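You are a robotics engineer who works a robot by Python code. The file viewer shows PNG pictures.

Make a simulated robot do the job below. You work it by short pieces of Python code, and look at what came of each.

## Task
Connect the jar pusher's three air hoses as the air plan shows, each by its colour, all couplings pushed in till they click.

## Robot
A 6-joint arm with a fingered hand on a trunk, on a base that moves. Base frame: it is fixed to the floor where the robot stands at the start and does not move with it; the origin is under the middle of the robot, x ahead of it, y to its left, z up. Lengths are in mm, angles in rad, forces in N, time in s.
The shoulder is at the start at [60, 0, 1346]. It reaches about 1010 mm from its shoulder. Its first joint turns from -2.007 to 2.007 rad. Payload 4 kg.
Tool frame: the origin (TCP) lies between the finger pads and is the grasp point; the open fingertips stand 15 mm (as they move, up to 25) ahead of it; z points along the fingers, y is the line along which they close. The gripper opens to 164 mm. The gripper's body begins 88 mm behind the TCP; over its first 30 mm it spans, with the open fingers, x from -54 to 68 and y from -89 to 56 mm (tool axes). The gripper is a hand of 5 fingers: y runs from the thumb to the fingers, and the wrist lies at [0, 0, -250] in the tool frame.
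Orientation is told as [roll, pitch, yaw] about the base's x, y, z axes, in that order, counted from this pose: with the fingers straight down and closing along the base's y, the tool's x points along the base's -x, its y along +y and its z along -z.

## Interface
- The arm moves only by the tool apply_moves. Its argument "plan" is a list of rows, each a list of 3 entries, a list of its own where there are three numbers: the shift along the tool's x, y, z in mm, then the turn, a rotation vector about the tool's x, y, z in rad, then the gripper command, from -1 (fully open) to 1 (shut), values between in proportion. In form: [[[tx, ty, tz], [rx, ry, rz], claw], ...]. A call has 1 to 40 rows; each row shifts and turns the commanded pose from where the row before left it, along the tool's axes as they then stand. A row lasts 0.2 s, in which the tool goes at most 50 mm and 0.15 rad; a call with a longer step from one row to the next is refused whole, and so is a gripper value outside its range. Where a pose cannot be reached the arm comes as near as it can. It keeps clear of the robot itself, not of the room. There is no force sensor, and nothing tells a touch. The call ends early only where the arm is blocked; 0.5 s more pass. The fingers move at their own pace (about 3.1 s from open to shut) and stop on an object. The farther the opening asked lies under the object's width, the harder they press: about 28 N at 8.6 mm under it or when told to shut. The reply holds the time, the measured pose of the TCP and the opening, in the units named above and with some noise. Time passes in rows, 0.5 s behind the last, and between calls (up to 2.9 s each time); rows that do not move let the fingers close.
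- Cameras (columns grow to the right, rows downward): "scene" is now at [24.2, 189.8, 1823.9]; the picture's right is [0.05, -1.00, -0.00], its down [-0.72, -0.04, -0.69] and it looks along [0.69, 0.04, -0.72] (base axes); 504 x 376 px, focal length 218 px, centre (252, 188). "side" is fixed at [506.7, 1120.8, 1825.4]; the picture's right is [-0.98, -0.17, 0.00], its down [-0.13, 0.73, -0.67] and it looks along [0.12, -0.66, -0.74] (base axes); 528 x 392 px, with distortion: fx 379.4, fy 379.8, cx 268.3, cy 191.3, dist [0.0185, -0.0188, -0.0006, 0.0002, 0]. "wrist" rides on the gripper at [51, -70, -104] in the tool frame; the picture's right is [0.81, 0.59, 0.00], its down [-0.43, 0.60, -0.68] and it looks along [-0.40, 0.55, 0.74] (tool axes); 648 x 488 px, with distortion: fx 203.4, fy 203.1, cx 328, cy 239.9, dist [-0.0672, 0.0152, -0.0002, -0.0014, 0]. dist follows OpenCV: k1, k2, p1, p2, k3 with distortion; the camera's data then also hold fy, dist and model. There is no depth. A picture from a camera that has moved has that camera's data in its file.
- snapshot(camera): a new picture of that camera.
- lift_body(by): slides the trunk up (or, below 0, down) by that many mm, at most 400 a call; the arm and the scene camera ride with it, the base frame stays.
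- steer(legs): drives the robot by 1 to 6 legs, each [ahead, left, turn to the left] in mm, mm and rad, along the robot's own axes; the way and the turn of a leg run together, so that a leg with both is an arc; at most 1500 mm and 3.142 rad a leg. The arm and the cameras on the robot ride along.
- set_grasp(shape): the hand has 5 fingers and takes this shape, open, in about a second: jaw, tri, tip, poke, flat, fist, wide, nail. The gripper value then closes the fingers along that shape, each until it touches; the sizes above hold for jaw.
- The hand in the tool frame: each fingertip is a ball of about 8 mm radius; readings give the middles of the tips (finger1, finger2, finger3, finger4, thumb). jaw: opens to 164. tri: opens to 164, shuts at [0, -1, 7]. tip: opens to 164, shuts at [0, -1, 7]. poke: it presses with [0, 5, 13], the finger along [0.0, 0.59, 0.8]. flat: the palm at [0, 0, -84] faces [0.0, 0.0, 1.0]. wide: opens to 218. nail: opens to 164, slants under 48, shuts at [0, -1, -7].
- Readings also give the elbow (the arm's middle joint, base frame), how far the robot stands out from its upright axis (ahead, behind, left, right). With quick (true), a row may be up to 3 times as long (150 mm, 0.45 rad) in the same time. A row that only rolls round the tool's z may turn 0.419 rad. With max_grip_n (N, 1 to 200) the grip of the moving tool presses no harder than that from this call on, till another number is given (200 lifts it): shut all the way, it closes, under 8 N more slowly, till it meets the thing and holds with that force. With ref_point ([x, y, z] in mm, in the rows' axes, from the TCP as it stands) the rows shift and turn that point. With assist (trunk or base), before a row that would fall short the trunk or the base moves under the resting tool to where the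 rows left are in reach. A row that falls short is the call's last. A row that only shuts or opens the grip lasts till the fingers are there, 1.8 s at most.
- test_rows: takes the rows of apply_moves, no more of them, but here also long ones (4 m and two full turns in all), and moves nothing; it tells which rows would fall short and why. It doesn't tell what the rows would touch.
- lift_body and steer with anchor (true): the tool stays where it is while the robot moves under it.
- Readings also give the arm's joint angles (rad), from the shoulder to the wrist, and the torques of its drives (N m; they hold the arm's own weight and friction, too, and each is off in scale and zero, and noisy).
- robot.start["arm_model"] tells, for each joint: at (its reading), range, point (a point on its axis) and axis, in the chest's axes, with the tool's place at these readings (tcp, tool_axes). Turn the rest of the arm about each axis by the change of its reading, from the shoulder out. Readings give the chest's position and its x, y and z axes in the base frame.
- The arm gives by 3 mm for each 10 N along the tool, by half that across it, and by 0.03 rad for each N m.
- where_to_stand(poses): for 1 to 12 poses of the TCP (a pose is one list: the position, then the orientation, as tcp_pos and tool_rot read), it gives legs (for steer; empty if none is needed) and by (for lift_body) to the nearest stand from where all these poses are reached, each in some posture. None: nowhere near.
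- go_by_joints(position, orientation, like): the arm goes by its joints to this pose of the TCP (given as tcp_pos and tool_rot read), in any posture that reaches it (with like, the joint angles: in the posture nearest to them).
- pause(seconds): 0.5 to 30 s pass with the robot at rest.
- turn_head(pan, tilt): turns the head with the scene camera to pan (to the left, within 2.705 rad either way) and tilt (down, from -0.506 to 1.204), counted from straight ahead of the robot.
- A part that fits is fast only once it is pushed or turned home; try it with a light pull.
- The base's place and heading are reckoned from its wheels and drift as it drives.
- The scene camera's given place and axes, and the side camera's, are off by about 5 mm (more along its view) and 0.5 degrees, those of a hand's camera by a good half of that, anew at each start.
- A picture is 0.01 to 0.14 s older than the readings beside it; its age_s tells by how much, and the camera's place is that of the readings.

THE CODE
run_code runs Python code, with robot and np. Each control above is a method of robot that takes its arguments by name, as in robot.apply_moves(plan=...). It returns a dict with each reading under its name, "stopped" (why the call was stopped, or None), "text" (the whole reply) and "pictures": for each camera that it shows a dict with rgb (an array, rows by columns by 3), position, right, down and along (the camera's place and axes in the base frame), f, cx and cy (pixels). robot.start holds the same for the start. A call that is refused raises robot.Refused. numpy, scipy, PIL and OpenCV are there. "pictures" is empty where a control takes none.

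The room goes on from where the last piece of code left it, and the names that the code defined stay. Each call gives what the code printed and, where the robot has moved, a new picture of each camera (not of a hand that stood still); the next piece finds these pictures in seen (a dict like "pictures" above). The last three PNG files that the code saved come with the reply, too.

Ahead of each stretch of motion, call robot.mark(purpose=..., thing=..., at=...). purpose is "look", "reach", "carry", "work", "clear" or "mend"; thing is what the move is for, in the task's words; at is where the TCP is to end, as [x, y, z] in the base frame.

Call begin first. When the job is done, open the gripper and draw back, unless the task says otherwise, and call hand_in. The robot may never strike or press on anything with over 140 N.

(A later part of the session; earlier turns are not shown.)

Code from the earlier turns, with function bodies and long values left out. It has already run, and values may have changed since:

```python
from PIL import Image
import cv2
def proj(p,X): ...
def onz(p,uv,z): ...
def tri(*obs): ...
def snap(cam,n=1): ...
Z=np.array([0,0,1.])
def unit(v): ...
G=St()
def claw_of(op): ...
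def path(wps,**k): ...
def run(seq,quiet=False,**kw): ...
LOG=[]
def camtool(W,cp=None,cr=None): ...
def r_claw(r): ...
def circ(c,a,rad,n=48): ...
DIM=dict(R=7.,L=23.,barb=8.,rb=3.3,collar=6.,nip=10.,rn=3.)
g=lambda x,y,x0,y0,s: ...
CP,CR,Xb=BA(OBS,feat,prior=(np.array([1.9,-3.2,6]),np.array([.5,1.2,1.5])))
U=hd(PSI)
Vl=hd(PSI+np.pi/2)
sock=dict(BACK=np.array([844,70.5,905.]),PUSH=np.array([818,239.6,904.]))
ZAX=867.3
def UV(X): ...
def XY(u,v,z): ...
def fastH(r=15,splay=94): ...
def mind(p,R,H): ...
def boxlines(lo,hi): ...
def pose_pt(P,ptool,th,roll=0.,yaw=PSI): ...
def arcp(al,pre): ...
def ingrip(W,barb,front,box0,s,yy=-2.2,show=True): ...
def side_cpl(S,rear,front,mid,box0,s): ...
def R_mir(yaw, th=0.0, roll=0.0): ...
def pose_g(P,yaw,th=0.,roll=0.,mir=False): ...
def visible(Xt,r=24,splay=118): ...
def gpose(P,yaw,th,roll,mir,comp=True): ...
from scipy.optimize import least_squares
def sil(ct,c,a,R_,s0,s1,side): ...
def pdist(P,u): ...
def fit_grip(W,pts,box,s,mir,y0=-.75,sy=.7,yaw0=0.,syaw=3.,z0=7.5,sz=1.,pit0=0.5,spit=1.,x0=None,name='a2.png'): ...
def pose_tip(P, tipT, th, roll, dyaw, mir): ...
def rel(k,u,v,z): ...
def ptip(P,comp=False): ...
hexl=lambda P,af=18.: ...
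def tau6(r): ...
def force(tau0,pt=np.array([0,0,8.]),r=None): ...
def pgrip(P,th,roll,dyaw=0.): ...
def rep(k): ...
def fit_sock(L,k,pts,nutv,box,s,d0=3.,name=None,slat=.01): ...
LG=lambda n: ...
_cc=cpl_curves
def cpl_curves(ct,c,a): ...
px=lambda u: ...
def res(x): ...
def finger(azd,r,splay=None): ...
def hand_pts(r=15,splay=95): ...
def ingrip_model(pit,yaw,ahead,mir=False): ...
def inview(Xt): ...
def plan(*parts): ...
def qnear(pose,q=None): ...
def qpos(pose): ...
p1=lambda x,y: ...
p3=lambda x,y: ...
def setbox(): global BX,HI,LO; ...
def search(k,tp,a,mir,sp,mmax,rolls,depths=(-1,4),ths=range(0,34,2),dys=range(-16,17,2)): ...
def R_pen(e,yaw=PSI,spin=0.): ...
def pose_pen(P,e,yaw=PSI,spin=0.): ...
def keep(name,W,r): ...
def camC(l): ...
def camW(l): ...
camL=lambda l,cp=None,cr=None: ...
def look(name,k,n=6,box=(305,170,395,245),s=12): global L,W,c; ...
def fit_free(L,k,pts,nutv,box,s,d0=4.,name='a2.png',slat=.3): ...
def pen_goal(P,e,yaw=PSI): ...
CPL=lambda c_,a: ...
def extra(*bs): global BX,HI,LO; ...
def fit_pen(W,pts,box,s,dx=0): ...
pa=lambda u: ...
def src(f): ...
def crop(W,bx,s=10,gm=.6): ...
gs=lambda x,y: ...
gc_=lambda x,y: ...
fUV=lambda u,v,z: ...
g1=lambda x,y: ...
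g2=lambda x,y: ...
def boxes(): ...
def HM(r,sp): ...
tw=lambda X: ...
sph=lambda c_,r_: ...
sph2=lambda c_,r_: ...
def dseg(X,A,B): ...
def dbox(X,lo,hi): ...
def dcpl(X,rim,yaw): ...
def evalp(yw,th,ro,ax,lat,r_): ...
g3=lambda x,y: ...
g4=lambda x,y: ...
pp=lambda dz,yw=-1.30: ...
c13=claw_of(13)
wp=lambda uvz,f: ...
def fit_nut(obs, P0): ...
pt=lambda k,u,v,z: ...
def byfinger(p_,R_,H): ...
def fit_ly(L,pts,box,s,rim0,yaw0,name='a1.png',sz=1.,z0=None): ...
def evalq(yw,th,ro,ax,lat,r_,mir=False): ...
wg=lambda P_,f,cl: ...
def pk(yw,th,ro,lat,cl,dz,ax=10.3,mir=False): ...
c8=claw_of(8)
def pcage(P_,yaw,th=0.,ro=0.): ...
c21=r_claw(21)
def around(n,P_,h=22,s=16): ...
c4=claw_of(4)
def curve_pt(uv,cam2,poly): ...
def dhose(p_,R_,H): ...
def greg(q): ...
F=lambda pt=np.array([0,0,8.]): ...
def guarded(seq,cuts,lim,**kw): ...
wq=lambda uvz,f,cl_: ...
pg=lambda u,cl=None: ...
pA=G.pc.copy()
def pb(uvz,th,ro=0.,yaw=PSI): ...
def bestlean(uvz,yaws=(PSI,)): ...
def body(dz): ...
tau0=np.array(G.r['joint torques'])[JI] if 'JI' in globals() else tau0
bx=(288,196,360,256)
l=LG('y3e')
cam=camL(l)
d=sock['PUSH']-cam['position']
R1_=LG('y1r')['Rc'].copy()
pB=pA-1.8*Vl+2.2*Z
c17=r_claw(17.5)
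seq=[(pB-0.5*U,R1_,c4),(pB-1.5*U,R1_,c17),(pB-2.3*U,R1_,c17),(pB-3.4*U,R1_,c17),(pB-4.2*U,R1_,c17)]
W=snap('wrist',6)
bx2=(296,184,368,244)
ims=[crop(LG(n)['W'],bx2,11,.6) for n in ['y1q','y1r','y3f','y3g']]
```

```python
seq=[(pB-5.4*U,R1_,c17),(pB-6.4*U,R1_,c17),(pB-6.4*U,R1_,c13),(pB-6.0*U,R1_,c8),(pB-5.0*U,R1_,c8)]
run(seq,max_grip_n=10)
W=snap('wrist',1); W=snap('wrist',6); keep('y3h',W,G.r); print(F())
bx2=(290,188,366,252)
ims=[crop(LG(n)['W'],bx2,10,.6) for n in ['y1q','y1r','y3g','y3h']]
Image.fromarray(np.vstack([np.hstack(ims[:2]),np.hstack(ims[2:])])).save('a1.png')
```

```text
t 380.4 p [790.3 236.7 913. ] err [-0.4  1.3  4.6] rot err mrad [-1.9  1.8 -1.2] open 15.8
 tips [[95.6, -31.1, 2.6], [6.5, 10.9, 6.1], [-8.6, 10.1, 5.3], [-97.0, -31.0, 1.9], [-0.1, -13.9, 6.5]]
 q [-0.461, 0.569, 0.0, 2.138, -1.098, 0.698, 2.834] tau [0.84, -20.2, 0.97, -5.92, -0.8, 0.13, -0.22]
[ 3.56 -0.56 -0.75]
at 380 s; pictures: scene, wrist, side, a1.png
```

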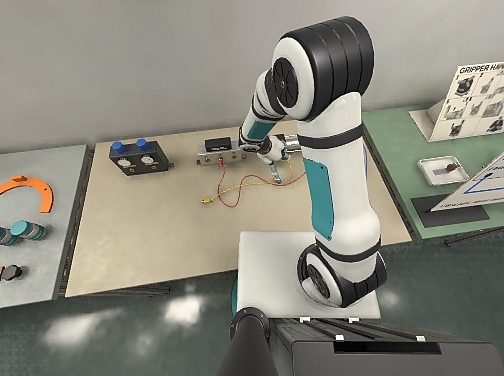

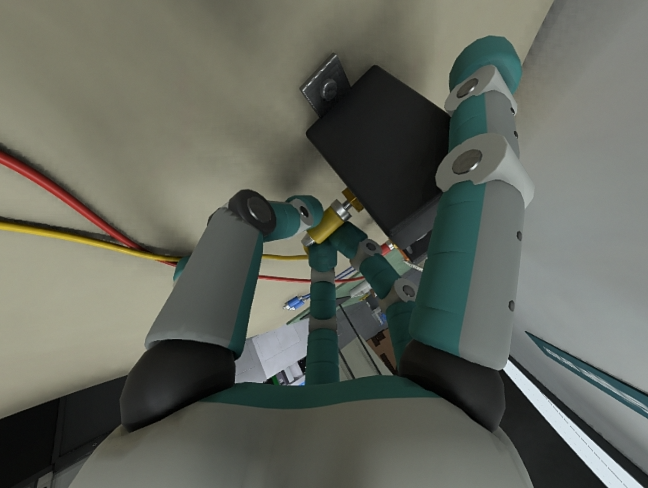

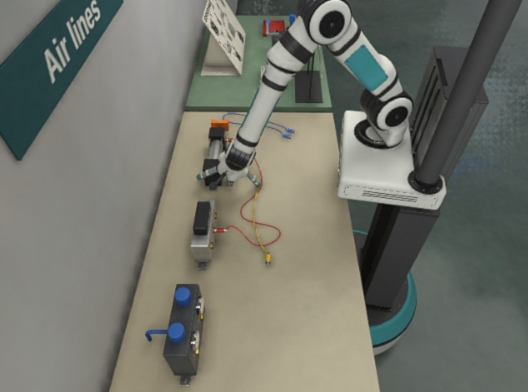

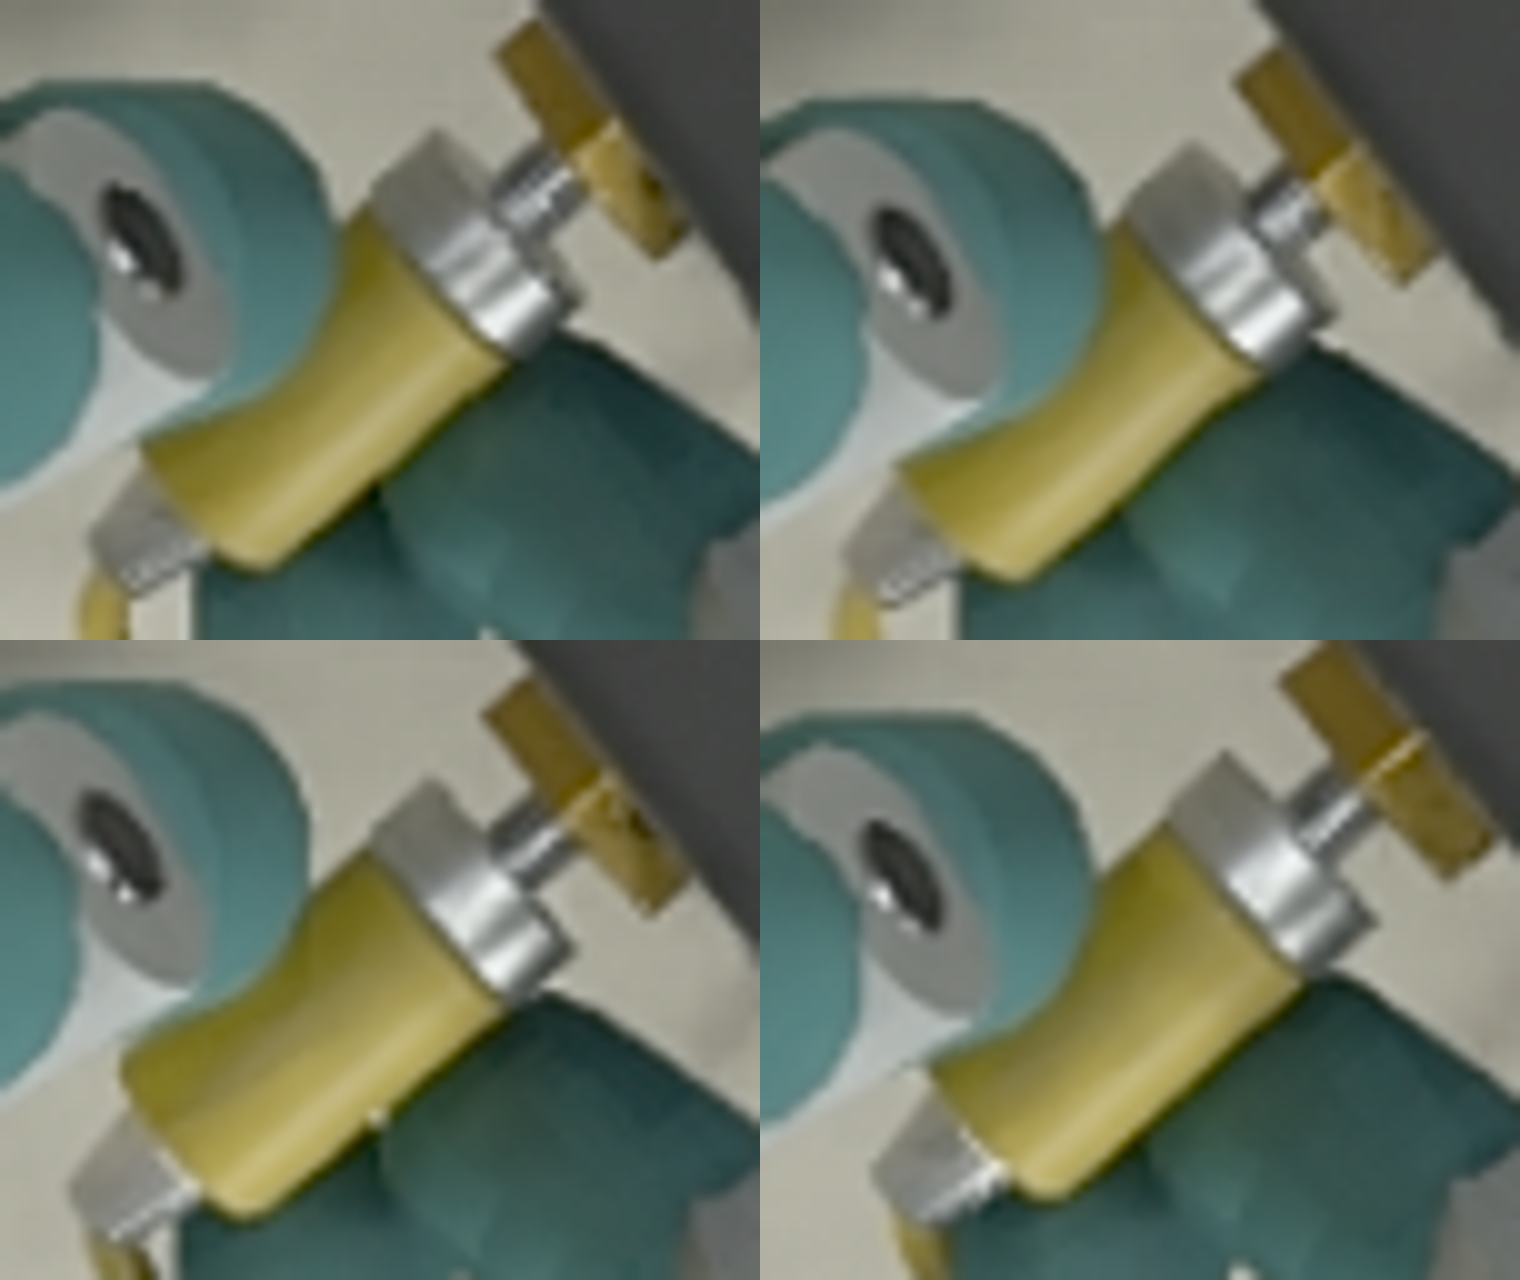

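```python
def ycont(W,bx,s=10,col='y'):
    im=W['rgb'].astype(np.float32)[bx[1]:bx[3],bx[0]:bx[2]]; im=cv2.resize(im,None,fx=s,fy=s,interpolation=cv2.INTER_CUBIC)
    Y=((im[...,0]-im[...,2])/(im.sum(2)+30)) if col=='y' else ((im[...,2]-im[...,1])/(im.sum(2)+30))
    return Y
ims=[]
for n in ['y1q','y1s','y2m','y3e','y3g','y3h']:
    Y=ycont(LG(n)['W'],(295,195,355,255),8); m=(Y>0.15).astype(np.uint8)
    im=crop(LG(n)['W'],(295,195,355,255),8,.6).copy(); cs,_=cv2.findContours(m,cv2.RETR_EXTERNAL,cv2.CHAIN_APPROX_NONE); cv2.drawContours(im,cs,-1,(255,0,255),1); ims.append(im)
Image.fromarray(np.vstack([np.hstack(ims[:3]),np.hstack(ims[3:])])).save('a1.png')
ims=[]
for n in ['y1q','y1s','y2m','y3e','y3g','y3h']:
    l=LG(n); im=crop(l['W'],(295,195,355,255),8,.6).copy(); ims.append(im)
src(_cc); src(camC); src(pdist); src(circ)
```

```text
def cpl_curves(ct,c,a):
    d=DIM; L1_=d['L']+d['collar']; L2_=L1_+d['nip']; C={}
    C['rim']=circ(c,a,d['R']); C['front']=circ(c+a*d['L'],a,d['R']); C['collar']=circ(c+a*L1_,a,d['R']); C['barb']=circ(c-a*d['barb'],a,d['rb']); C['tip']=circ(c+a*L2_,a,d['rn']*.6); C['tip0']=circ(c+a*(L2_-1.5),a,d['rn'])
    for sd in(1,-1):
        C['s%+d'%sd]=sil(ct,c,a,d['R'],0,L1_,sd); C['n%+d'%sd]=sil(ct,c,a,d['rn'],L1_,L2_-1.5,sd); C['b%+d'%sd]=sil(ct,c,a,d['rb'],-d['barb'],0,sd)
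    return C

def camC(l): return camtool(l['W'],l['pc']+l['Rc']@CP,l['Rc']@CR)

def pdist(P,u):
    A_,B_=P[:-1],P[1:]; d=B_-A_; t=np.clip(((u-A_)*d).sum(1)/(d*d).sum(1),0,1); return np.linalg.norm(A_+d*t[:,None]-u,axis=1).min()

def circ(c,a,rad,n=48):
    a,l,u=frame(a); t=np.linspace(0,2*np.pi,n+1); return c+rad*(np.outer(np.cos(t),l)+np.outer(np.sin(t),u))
at 380 s; pictures: a1.png
```

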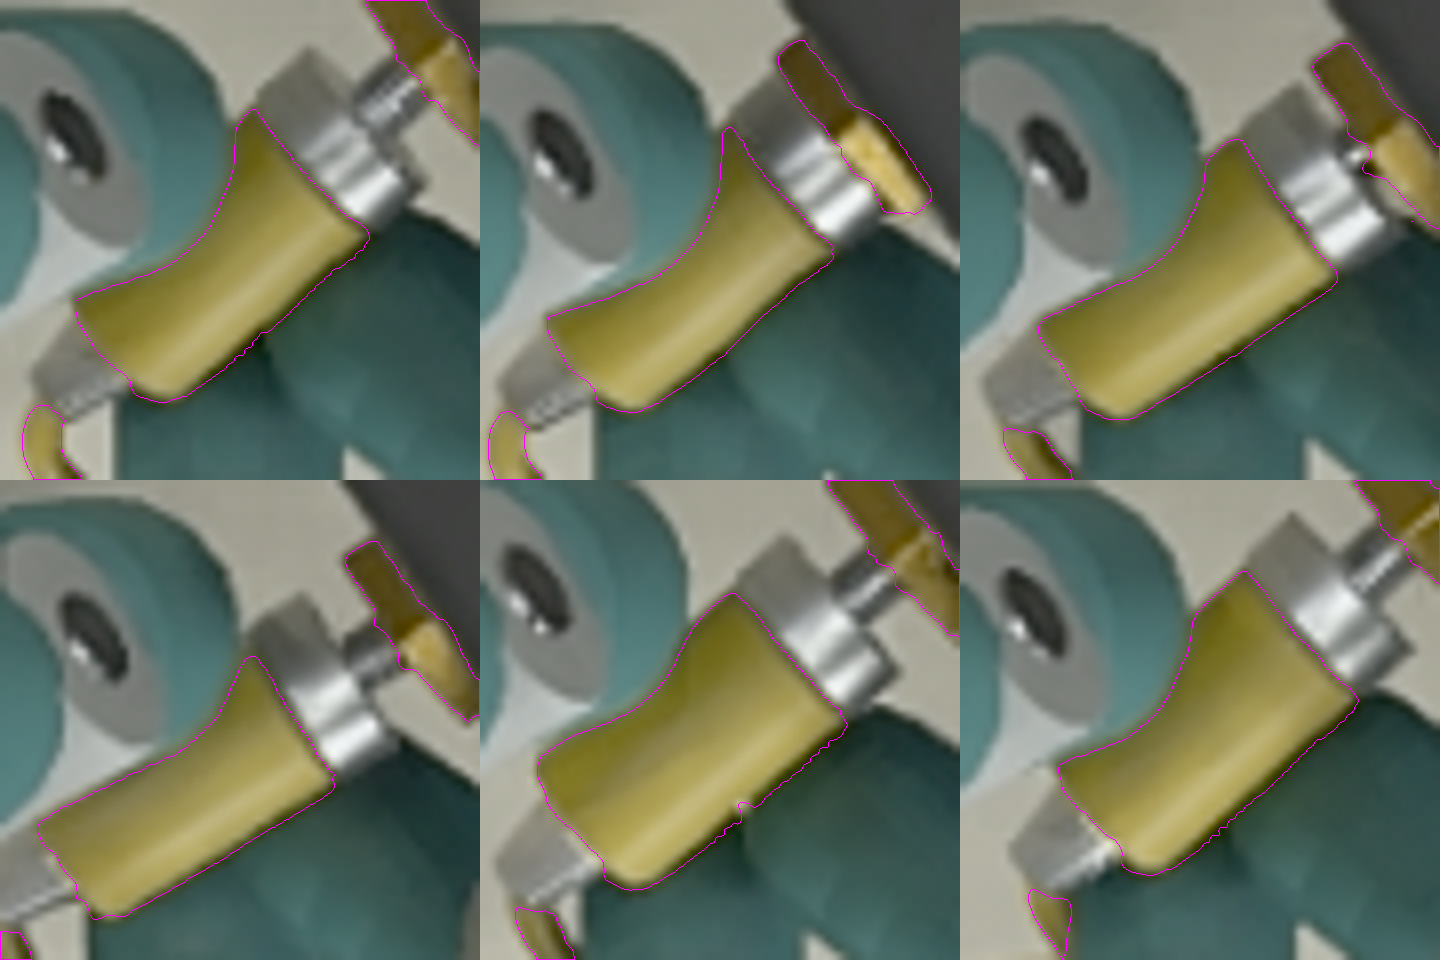

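```python
def autofit(l,bx,c0,a0,col='y',thr=.15,s=8,show=None,sides=(1,-1),wpri=None):
    ct=camtool(l['W']); Y=ycont(l['W'],bx,s,col); m=(Y>thr).astype(np.uint8)
    cs,_=cv2.findContours(m,cv2.RETR_EXTERNAL,cv2.CHAIN_APPROX_NONE); C_=max(cs,key=cv2.contourArea)[::4,0,:].astype(float)
    px=np.c_[bx[0]+(C_[:,0]+.5)/s-.5,bx[1]+(C_[:,1]+.5)/s-.5]
    e1=unit(np.cross(a0,[0,0,1.])); e2=np.cross(a0,e1)
    def ca(x): return x[:3],unit(a0+x[3]*e1+x[4]*e2)
    def curves(x):
        c,a=ca(x); o=[]
        for cc in (c,c+a*DIM['L']):
            Q=circ(cc,a,DIM['R'],72); vis=((ct['position']-Q)*(Q-cc)).sum(1)>0
            i0=np.where(~vis)[0][0]; Q=np.roll(Q[:-1],-i0,0)[np.roll(vis[:-1],-i0)]; o.append(proj(ct,Q))
        o+=[proj(ct,sil(ct,c,a,DIM['R'],0,DIM['L'],sd)) for sd in sides]
        return o
    def res(x):
        Cs=curves(x); return np.array([min(pdist(P,u) for P in Cs) for u in px])
    x=np.r_[c0,0,0]
    for fs in (1.5,.5,.25):
        x=least_squares(res,x,loss='cauchy',f_scale=fs,x_scale=[1,1,3,.05,.05],diff_step=None,max_nfev=40).x
    c,a=ca(x); im=crop(l['W'],bx,s,.6).copy()
    for P in curves(x): cv2.polylines(im,[np.round((P-np.array(bx[:2])+.5)*s-.5).astype(np.int32)],False,(0,255,255),1)
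    return c,a,im
ims=[]
for n in ['y1q','y1s','y2m','y3e','y3g','y3h']:
    l=LG(n); c_,a_,im=autofit(l,(295,195,355,255),np.array([-10.,0,4]),unit(np.array([.96,-.05,.22]))); ims.append(im)
    print(n,'rim',c_,'pitch %.1f yaw %.1f'%(np.degrees(np.arctan2(a_[2],a_[0])),np.degrees(np.arcsin(a_[1]))),'world',np.degrees(UV(l['R']@a_)[1:]))
Image.fromarray(np.vstack([np.hstack(ims[:3]),np.hstack(ims[3:])])).save('a1.png')
```

```text
y1q rim [-9.85 -0.4   3.97] pitch 14.1 yaw -5.5 world [ 0.47 -4.3 ]
y1s rim [-11.9    0.12   4.36] pitch 16.0 yaw -3.0 world [-2.69 -2.64]
y2m rim [-10.39  -0.65   2.34] pitch 13.7 yaw 2.6 world [-4.62  1.18]
y3e rim [-14.73  -2.1    1.89] pitch 19.2 yaw 10.4 world [-14.13  -0.1 ]
y3g rim [-9.84 -2.14  1.63] pitch 18.2 yaw -0.5 world [-5.56 -2.65]
y3h rim [-7.12 -0.48  3.39] pitch 16.6 yaw -4.2 world [-1.75 -3.29]
at 380 s; pictures: a1.png
```

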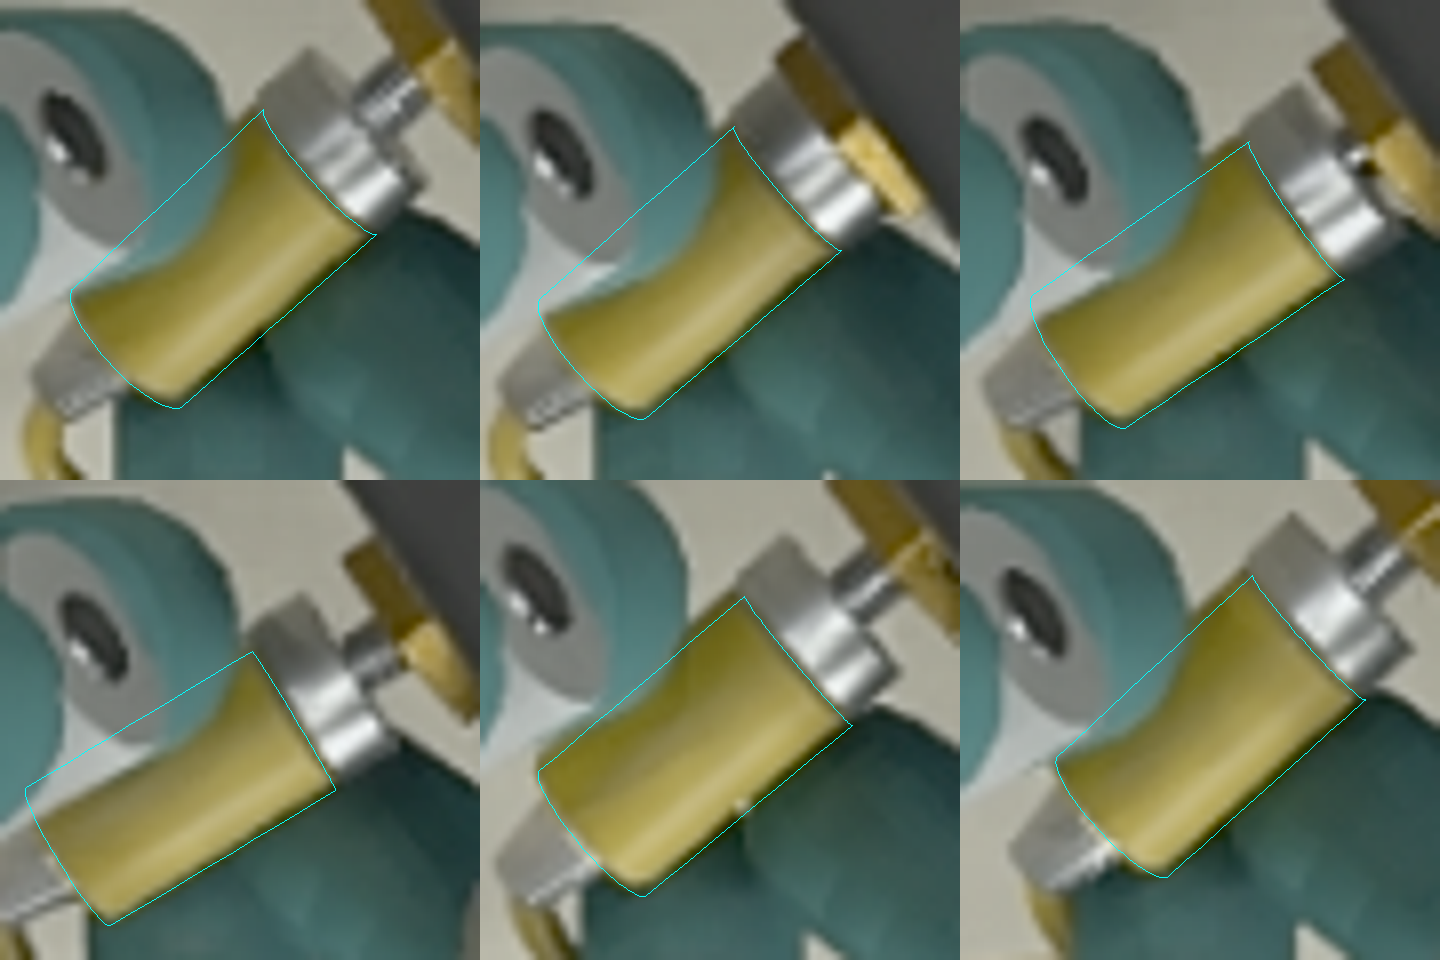

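```python
def chk(name,c0=(-9.,0,4),a0=(.96,-.05,.25),bx=(295,190,360,255),col='y',thr=.15,n=5):
    global W
    W=snap('wrist',1); W=snap('wrist',n); keep(name,W,G.r); l=LOG[-1]
    c_,a_,im=autofit(l,bx,np.array(c0,float),unit(np.array(a0,float)),col,thr); wd=np.degrees(UV(l['R']@a_)[1:]); f=F()
    print(name,'rim',c_,'pitch %.1f yaw %.1f'%(np.degrees(np.arctan2(a_[2],abs(a_[0]))),np.degrees(np.arcsin(a_[1]))),'world',wd,'F',f,'open',G.r['opening'])
    return c_,a_,wd,f,im
robot.mark(purpose='work',thing='yellow coupling into pusher port PUSH',at=(pB+9*U).tolist())
run([(pB-4.5*U,R1_,c4),(pB-3.5*U,R1_,c4),(pB-1.5*U,R1_,c4),(pB+0.5*U,R1_,c4),(pB+1.5*U,R1_,c4)],max_grip_n=22)
o=chk('y3i'); Image.fromarray(np.hstack([o[4],crop(W,(310,175,375,240),8,.6)])).save('a1.png')
```

```text
t 381.7 p [792.7 237.2 911.8] err [-4.5  0.7  3.4] rot err mrad [-1.6  4.9  0. ] open 15.0
 tips [[90.0, -30.0, 4.0], [4.2, 9.7, 4.7], [-7.8, 10.5, 5.2], [-90.8, -29.5, 5.3], [0.4, -13.2, 5.0]]
 q [-0.457, 0.576, 0.0, 2.128, -1.089, 0.7, 2.819] tau [1.79, -22.89, 1.15, -10.32, -2.25, -0.05, -0.1]
y3i rim [-8.18 -0.68  2.71] pitch 17.8 yaw -2.7 world [-3.56 -3.65] F [12.08 -3.    0.38] open 15.0
at 382 s; pictures: scene, wrist, side, a1.png
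```

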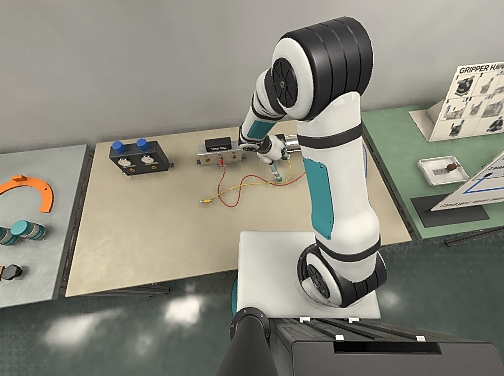

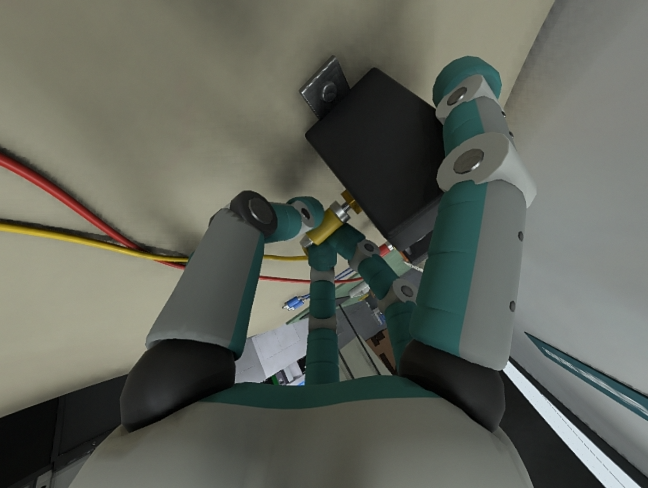

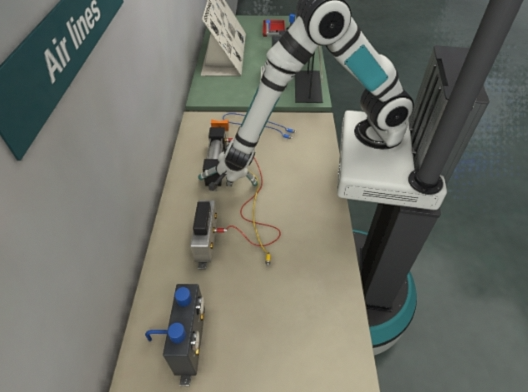

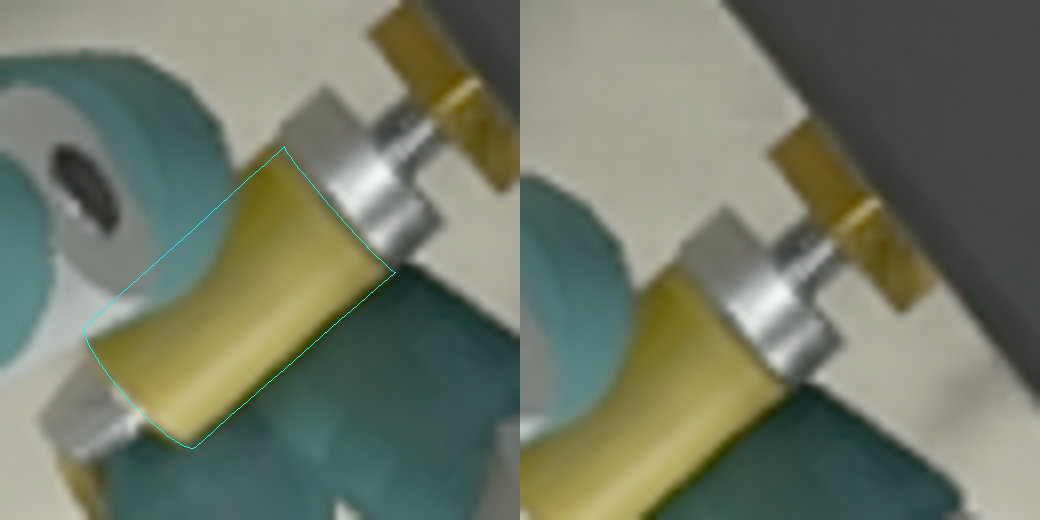

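```python
pB=pB-0.4*Vl-0.2*Z
run(path([(pB+7.5*U,R1_,c4)],v=2.5,ramp=1),max_grip_n=22)
o=chk('y3j'); Image.fromarray(np.hstack([o[4],crop(W,(310,175,375,240),8,.6)])).save('a1.png')
```

```text
t 382.7 p [798.6 238.1 910.8] err [-4.5  1.1  2.6] rot err mrad [-2.1  6.9 -2. ] open 14.9
 tips [[89.7, -29.0, 3.8], [4.2, 9.7, 4.7], [-9.1, 9.7, 5.3], [-90.8, -29.5, 5.3], [0.4, -13.2, 5.0]]
 q [-0.454, 0.586, 0.0, 2.11, -1.082, 0.702, 2.806] tau [2.24, -24.49, 0.73, -12.04, -2.74, -0.32, -0.06]
y3j rim [-8.95 -1.1   2.6 ] pitch 14.8 yaw -1.5 world [-3.09 -0.66] F [15.26 -3.37  0.66] open 14.9
at 383 s; pictures: scene, wrist, side, a1.png
```

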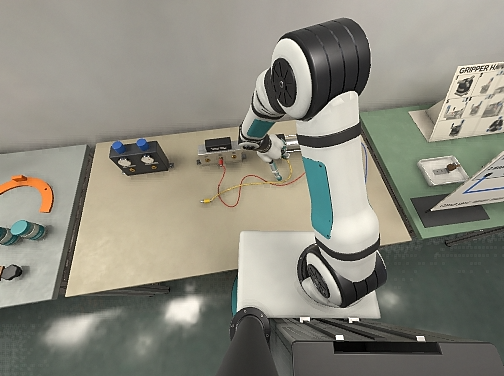

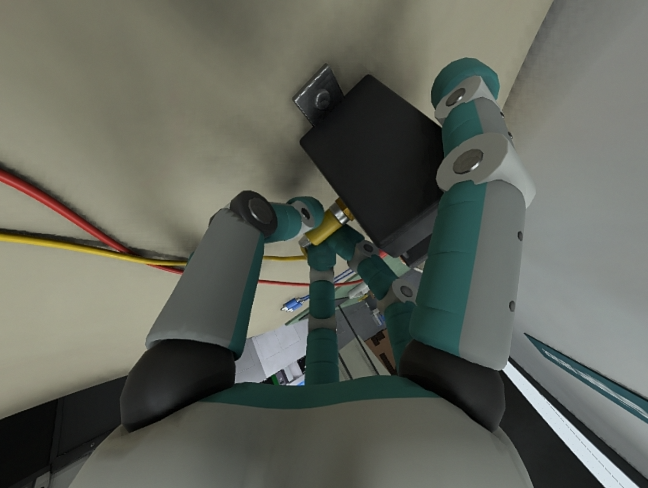

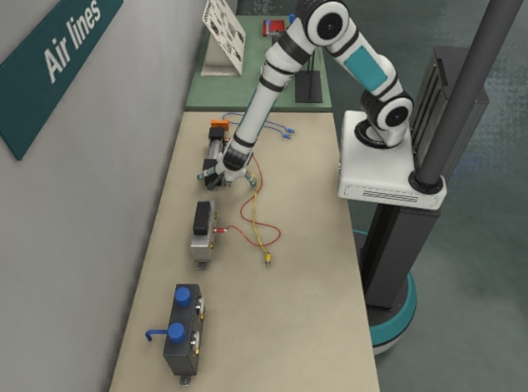

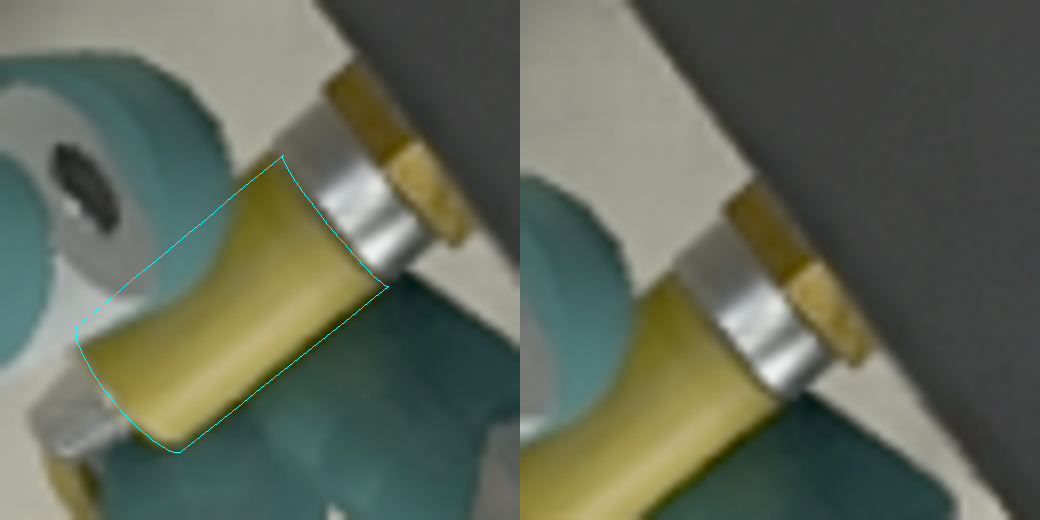

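```python
pB=pB+0.6*Vl
run(path([(pB+10.5*U,R1_,c4)],v=2,ramp=1),max_grip_n=22,quiet=True)
o1=chk('y3k'); i1=crop(W,(310,180,370,240),10,.6)
run(path([(pB-3.5*U+0.8*Vl,R1_,c4)],v=4,ramp=1),max_grip_n=22,quiet=True)
o2=chk('y3l'); i2=crop(W,(310,180,370,240),10,.6)
Image.fromarray(np.hstack([i1,i2])).save('a1.png')
```

```text
y3k rim [-9.88 -0.78  2.94] pitch 17.2 yaw 0.1 world [-5.59 -2.03] F [17.69 -1.08  2.56] open 14.9
y3l rim [-7.14 -0.57  3.25] pitch 16.9 yaw -2.6 world [-3.24 -2.55] F [-4.89  3.41  2.87] open 14.6
at 385 s; pictures: scene, wrist, side, a1.png
```

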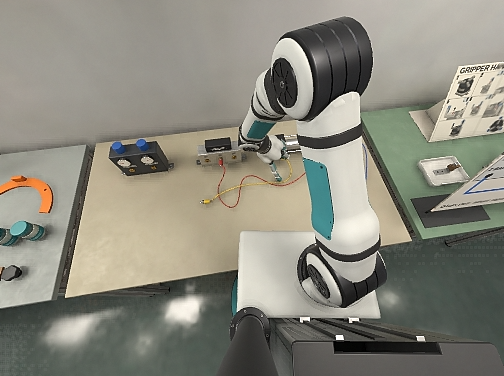

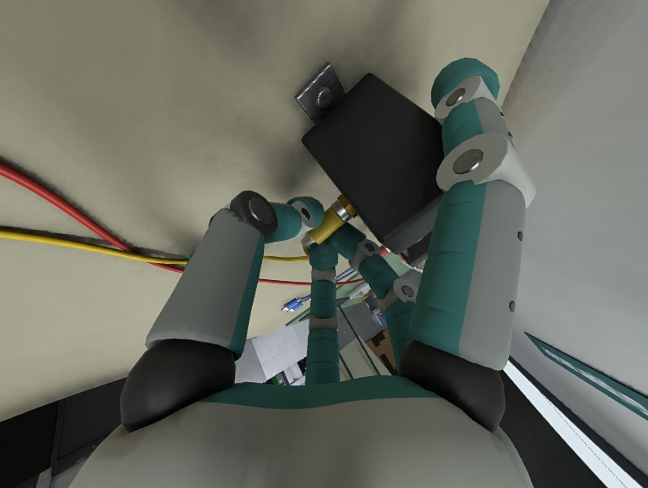

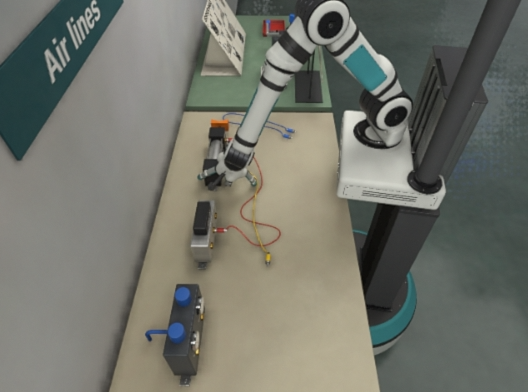

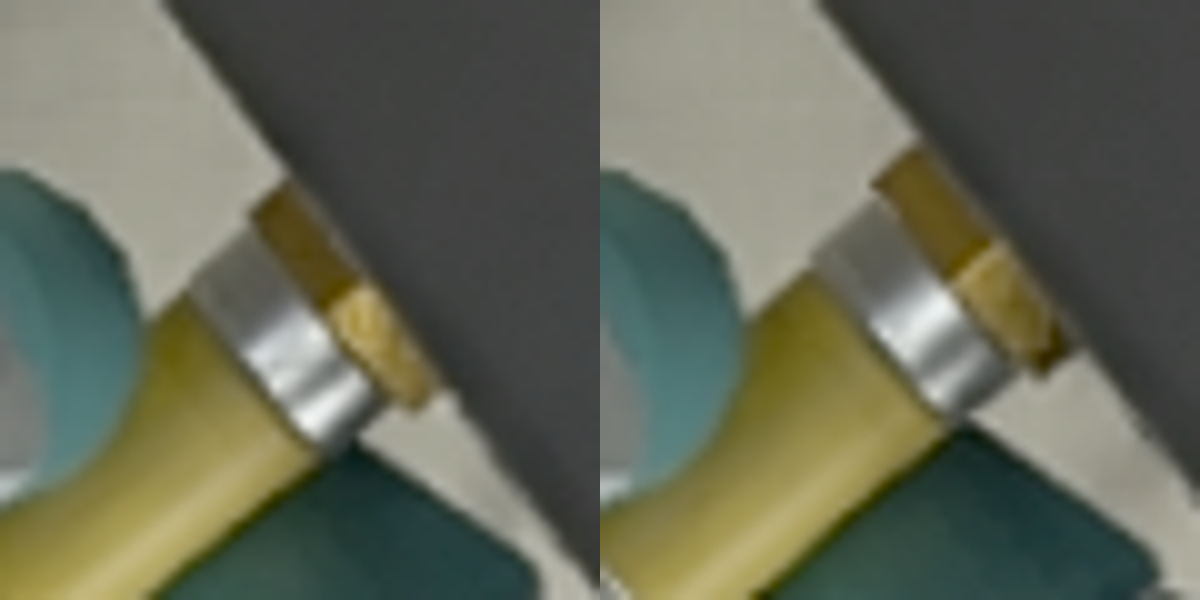

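```python
pn=pB-0.3*U-0.3*Vl-0.5*Z; zb=-R1_[:,2]
robot.mark(purpose='clear',thing='yellow coupling in pusher port PUSH',at=(pn+45*zb).tolist())
seq=[(pB-1.8*U,R1_,c4),(pn,R1_,c4),(pn,R1_,c21),(pn,R1_,c21),(pn+2*zb,R1_,c21),(pn+7*zb,R1_,c21),(pn+16*zb,R1_,c21),(pn+28*zb,R1_,r_claw(23)),(pn+39*zb,R1_,r_claw(23)),(pn+45*zb,R1_,r_claw(23))]
run(seq,max_grip_n=22)
PLUG=['BACK','A','PUSH']; setbox()
W=snap('wrist',1); W=snap('wrist',5); keep('y3m',W,G.r); S=snap('scene',4); D_=snap('side',4)
Image.fromarray(around('y3m',sock['PUSH']-10*U,30,14)).save('a1.png')
Image.fromarray(np.hstack([crop(S,(190,170,250,230),12,1.),crop(D_,(238,220,298,280),12,1.)])).save('a2.png')
```

```text
t 387.9 p [782.  258.8 948.1] err [0.4 0.7 3.6] rot err mrad [-1.7  0.8 -2.2] open 30.5
 tips [[112.5, -36.4, -11.4], [12.7, 19.0, 5.9], [-13.5, 18.4, 5.4], [-113.1, -36.2, -11.6], [0.0, -23.3, 6.1]]
 q [-0.518, 0.482, 0.0, 2.145, -0.986, 0.761, 2.752] tau [1.1, -18.13, 0.99, -4.78, -0.26, 0.4, -0.24]
at 388 s; pictures: scene, wrist, side, a1.png, a2.png
```

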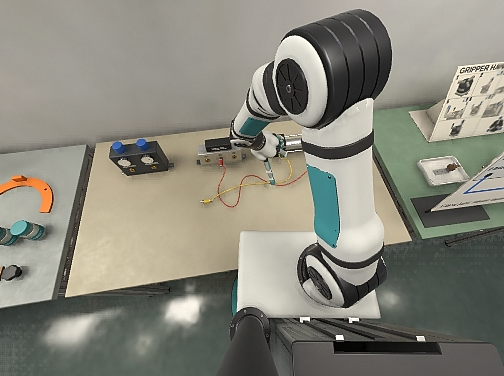

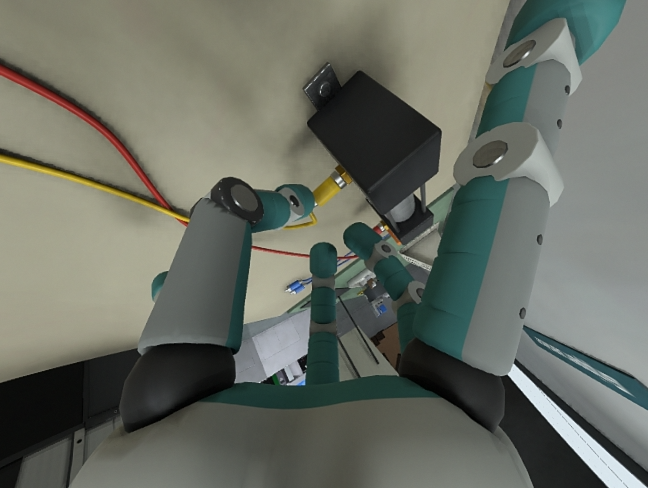

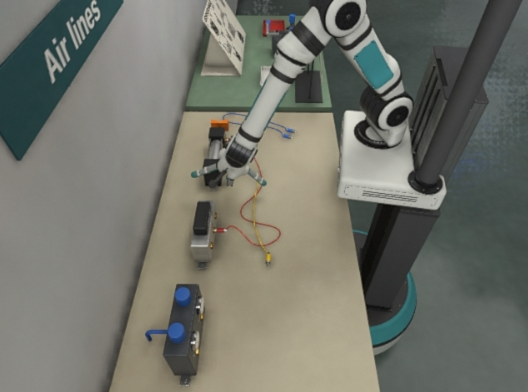

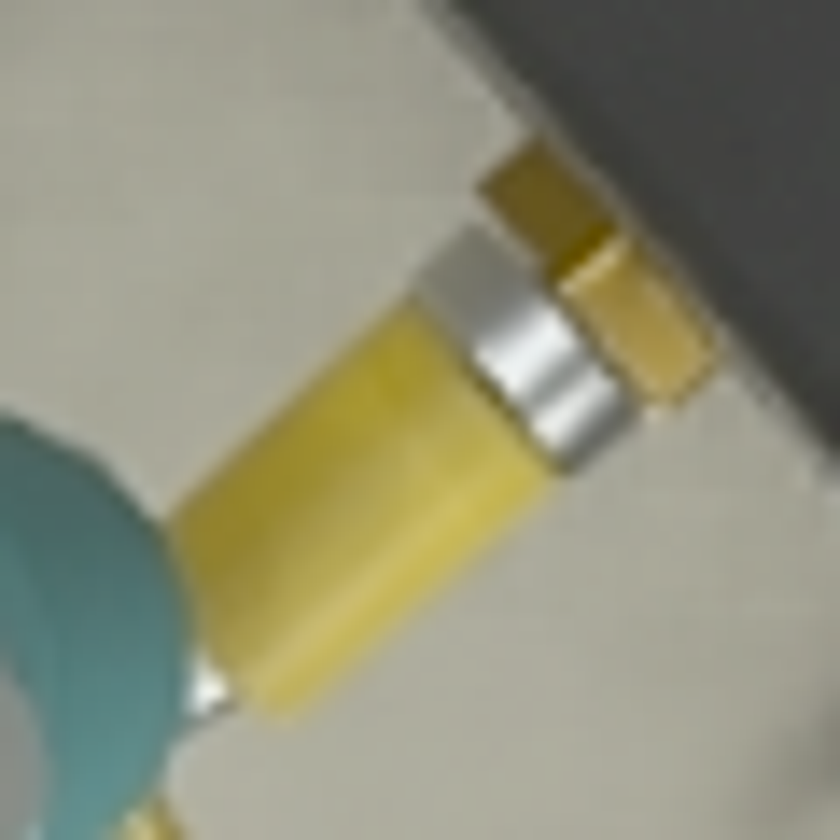

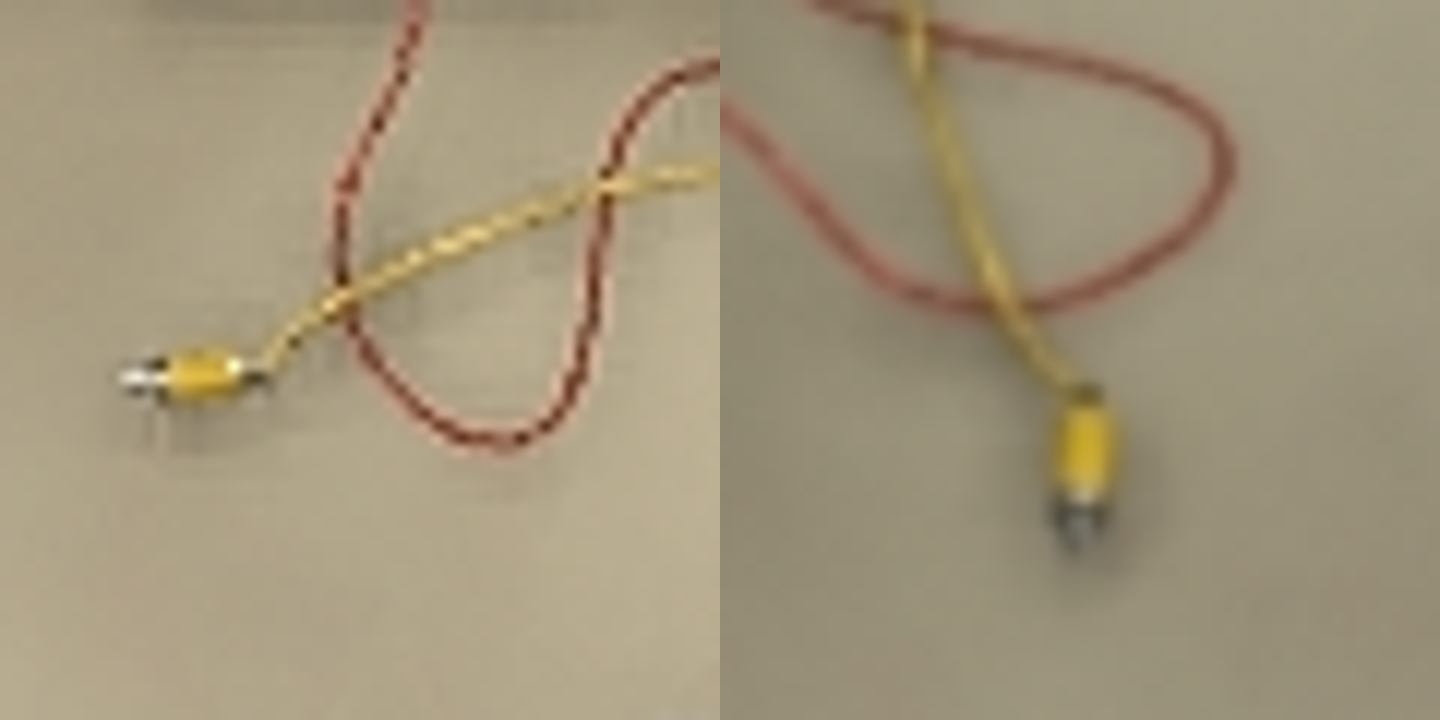

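```python
def gapview(n,k,col='y',thr=.15,h=32,s=14,hv=17):
    l=LG(n); P=sock[k]; cm=camtool(l['W'],l['p']+l['R']@CP,l['R']@CR); u=np.round(proj(cm,P-16*U)).astype(int); bx=(u[0]-h,u[1]-h,u[0]+h,u[1]+h)
    c0=l['R'].T@(P-27.2*U-l['p']); a0=l['R'].T@U
    c_,a_,im=autofit(l,bx,c0,a0,col,thr); ct=camtool(l['W']); cw=l['p']+l['R']@c_; aw=l['R']@a_
    Pn=cw+27.2*aw; u=np.round(proj(cm,Pn-2*U)).astype(int); b2=(u[0]-hv,u[1]-hv,u[0]+hv,u[1]+hv); im=crop(l['W'],b2,s,.6).copy()
    for Q in (hexl(Pn,16),circ(cw+21.8*aw,aw,6.7)):
        cv2.polylines(im,[np.round((proj(cm,Q)-np.array(b2[:2])+.5)*s-.5).astype(np.int32)],False,(0,255,255),1)
    print(n,'mouth by coupling',UV(Pn)-UV(P),'dir',np.degrees(UV(aw)[1:])); return im
Image.fromarray(np.hstack([gapview(n,'PUSH') for n in ('y3k','y3l','y3m')])).save('a1.png')
Xs=[onz(S,g(*u,190,170,12),ZAX) for u in ((240,375),(165,380),(122,380))]; Xd=[onz(D_,g(*u,238,220,12),ZAX) for u in ((368,402),(364,492),(358,548))]
print(UV(np.array(Xs)),UV(np.array(Xd)))
for X in (Xs,Xd): d=X[2]-X[0]; print(np.arctan2(d[1],d[0]),np.linalg.norm(d))
print(sock['A'],UV(tri((S,np.array([221.,159.])),(D_,np.array([214.,230.])))[0]))
```

```text
y3k mouth by coupling [-0.85 -3.29  1.95] dir [-5.59 -2.03]
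y3l mouth by coupling [-0.77 -0.69  3.68] dir [-3.24 -2.55]
y3m mouth by coupling [0.98 5.42 7.98] dir [5.84 3.86]
[[691.55 414.58 867.3 ]
 [693.68 438.67 867.3 ]
 [695.91 452.41 867.3 ]] [[686.89 400.67 867.3 ]
 [687.5  426.54 867.3 ]
 [688.72 442.26 867.3 ]]
1.6149109264818833 38.08148809583527
1.6859050467998782 41.630062636103624
[776.46 480.74 902.58] [849.76 349.15 909.22]
at 388 s; pictures: a1.png
```

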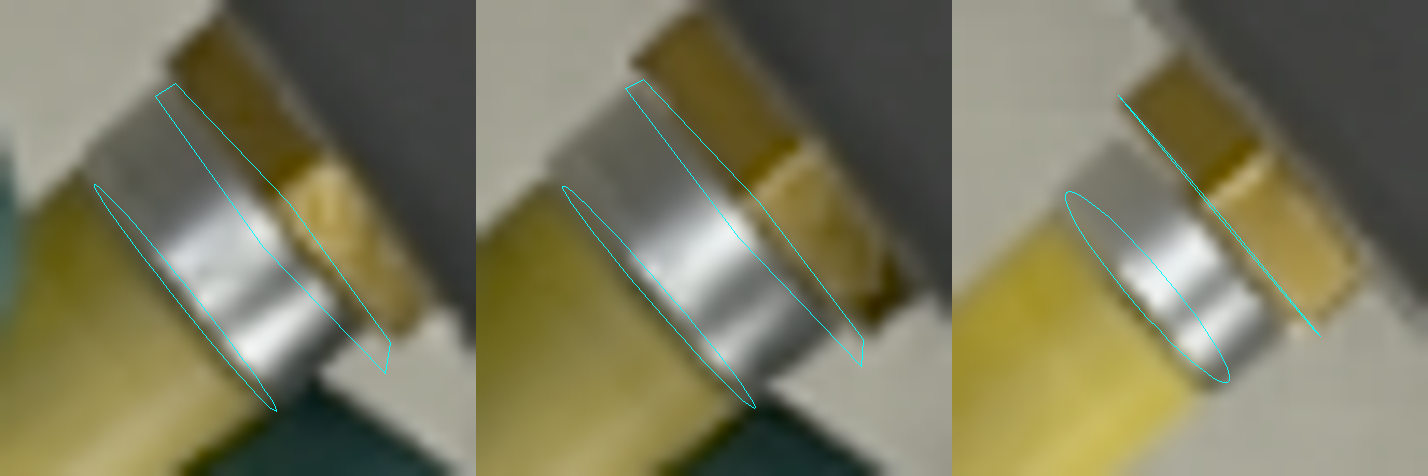

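```python
print([l['name'] for l in LOG])
out=[]
for k in ('BACK','A','PUSH'):
    for l in LOG:
        if 'pc' not in l: continue
        cm=camL(l); d=UV(cm['position'])-UV(sock[k]); 
        if np.linalg.norm(d)<260 and abs(d[0])<25: out.append((k,l['name'],np.round(d).tolist()))
for o in out: print(o)
```

```text
['w2', 'w3', 'w4', 'w5', 'w6', 'w8', 'w9', 'w10', 'w11', 'w12', 'w13', 'w14', 'w15', 'w16', 'w17', 'w18', 'w19', 'w20', 'w21', 'w23', 'w24', 'w25', 'w26', 'w27', 'w28', 'w30', 'w31', 'w32', 'w33', 'w34', 'w35', 'w36', 'w37', 'w38', 'w39', 'w40', 'w41', 'hold0', 'piv0', 'piv1', 'piv2', 'r1a', 'r1b', 'r1c', 'r1d', 'r1e', 'r1f', 'r1f', 'r1g', 'r1h', 'r1i', 'r1j', 'r1k', 'r1l', 'r1m', 'r1n', 'r1o', 'r1p', 'v1', 'v2', 'r2a', 'r2b', 'r2c', 'r2d', 'r2e', 'r2f', 'r2g', 'r2h', 'r2i', 'r2j', 'r2k', 'r2l', 'r2m', 'r2n', 'r2o', 'r2p', 'r2q', 'r2r', 'r2s', 'r2t', 'r2u', 'r2v', 'r2w', 'y1a', 'y1b', 'y1c', 'y1d', 'y1e', 'y1f', 'y1g', 'y1h', 'y1i', 'y1j', 'y1k', 'y1l', 'y1m', 'y1n', 'y1o', 'y1p', 'y1q', 'y1r', 'y1s', 'y1t', 'y2a', 'y2b', 'y2c', 'y2d', 'y2e', 'y2f', 'y2g', 'y2h', 'y2i', 'y2j', 'y2k', 'y2l', 'y2m', 'y2n', 'y2o', 'y3a', 'y3b', 'y3c', 'y3d4', 'y3d11', 'y3e', 'y3f', 'y3g', 'y3h', 'y3i', 'y3j', 'y3k', 'y3l', 'y3m']
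('BACK', 'y2f', [18.0, 139.0, 125.0])
('A', 'r2f', [11.0, 166.0, 55.0])
('A', 'r2g', [18.0, 167.0, 57.0])
('A', 'r2h', [21.0, 167.0, 57.0])
('A', 'r2i', [17.0, 167.0, 57.0])
('A', 'r2j', [17.0, 167.0, 57.0])
('A', 'r2k', [17.0, 167.0, 57.0])
('A', 'y1h', [3.0, -130.0, 72.0])
('A', 'y1i', [14.0, -142.0, 70.0])
('A', 'y1j', [22.0, -142.0, 67.0])
('A', 'y1k', [-17.0, -164.0, 88.0])
('A', 'y1l', [-13.0, -165.0, 72.0])
('A', 'y1m', [-15.0, -167.0, 70.0])
('A', 'y1n', [11.0, -123.0, 58.0])
('A', 'y1o', [7.0, -131.0, 62.0])
('A', 'y1p', [12.0, -132.0, 61.0])
('A', 'y1q', [16.0, -132.0, 61.0])
('A', 'y1r', [18.0, -132.0, 62.0])
('A', 'y1s', [25.0, -132.0, 62.0])
('A', 'y1t', [10.0, -132.0, 62.0])
('A', 'y2a', [-15.0, -144.0, 64.0])
('A', 'y2b', [3.0, -132.0, 94.0])
('A', 'y2c', [11.0, -133.0, 64.0])
('A', 'y2d', [3.0, -115.0, 93.0])
('A', 'y2k', [2.0, -117.0, 89.0])
('A', 'y2l', [12.0, -129.0, 65.0])
('A', 'y2m', [12.0, -131.0, 61.0])
('A', 'y2n', [1.0, -131.0, 61.0])
('A', 'y3b', [1.0, -131.0, 61.0])
('A', 'y3c', [9.0, -131.0, 62.0])
('A', 'y3d4', [16.0, -131.0, 62.0])
('A', 'y3d11', [23.0, -131.0, 62.0])
('A', 'y3e', [23.0, -131.0, 62.0])
('A', 'y3f', [15.0, -132.0, 61.0])
('A', 'y3g', [9.0, -132.0, 61.0])
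('A', 'y3h', [8.0, -132.0, 61.0])
('A', 'y3i', [15.0, -132.0, 61.0])
('A', 'y3j', [21.0, -133.0, 61.0])
('A', 'y3k', [24.0, -132.0, 61.0])
('A', 'y3l', [10.0, -131.0, 61.0])
('A', 'y3m', [3.0, -109.0, 97.0])
('PUSH', 'y1h', [1.0, 114.0, 72.0])
('PUSH', 'y1i', [13.0, 103.0, 70.0])
('PUSH', 'y1j', [20.0, 102.0, 67.0])
('PUSH', 'y1k', [-19.0, 81.0, 88.0])
('PUSH', 'y1l', [-15.0, 80.0, 71.0])
('PUSH', 'y1m', [-17.0, 78.0, 70.0])
('PUSH', 'y1n', [9.0, 122.0, 58.0])
('PUSH', 'y1o', [5.0, 113.0, 62.0])
('PUSH', 'y1p', [11.0, 112.0, 61.0])
('PUSH', 'y1q', [14.0, 112.0, 61.0])
('PUSH', 'y1r', [16.0, 113.0, 62.0])
('PUSH', 'y1s', [23.0, 113.0, 62.0])
('PUSH', 'y1t', [8.0, 113.0, 62.0])
('PUSH', 'y2a', [-17.0, 100.0, 64.0])
('PUSH', 'y2b', [1.0, 113.0, 94.0])
('PUSH', 'y2c', [9.0, 112.0, 64.0])
('PUSH', 'y2d', [2.0, 129.0, 92.0])
('PUSH', 'y2f', [16.0, -34.0, 128.0])
('PUSH', 'y2k', [-0.0, 127.0, 89.0])
('PUSH', 'y2l', [10.0, 116.0, 65.0])
('PUSH', 'y2m', [10.0, 113.0, 61.0])
('PUSH', 'y2n', [-0.0, 113.0, 61.0])
('PUSH', 'y3b', [-0.0, 113.0, 61.0])
('PUSH', 'y3c', [7.0, 113.0, 62.0])
('PUSH', 'y3d4', [14.0, 113.0, 62.0])
('PUSH', 'y3d11', [21.0, 113.0, 62.0])
('PUSH', 'y3e', [21.0, 113.0, 62.0])
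('PUSH', 'y3f', [14.0, 112.0, 61.0])
('PUSH', 'y3g', [7.0, 112.0, 61.0])
('PUSH', 'y3h', [7.0, 112.0, 61.0])
('PUSH', 'y3i', [13.0, 112.0, 61.0])
('PUSH', 'y3j', [19.0, 112.0, 61.0])
('PUSH', 'y3k', [22.0, 112.0, 61.0])
('PUSH', 'y3l', [8.0, 113.0, 61.0])
('PUSH', 'y3m', [1.0, 136.0, 97.0])
at 388 s; pictures: none, as the robot has not moved
```

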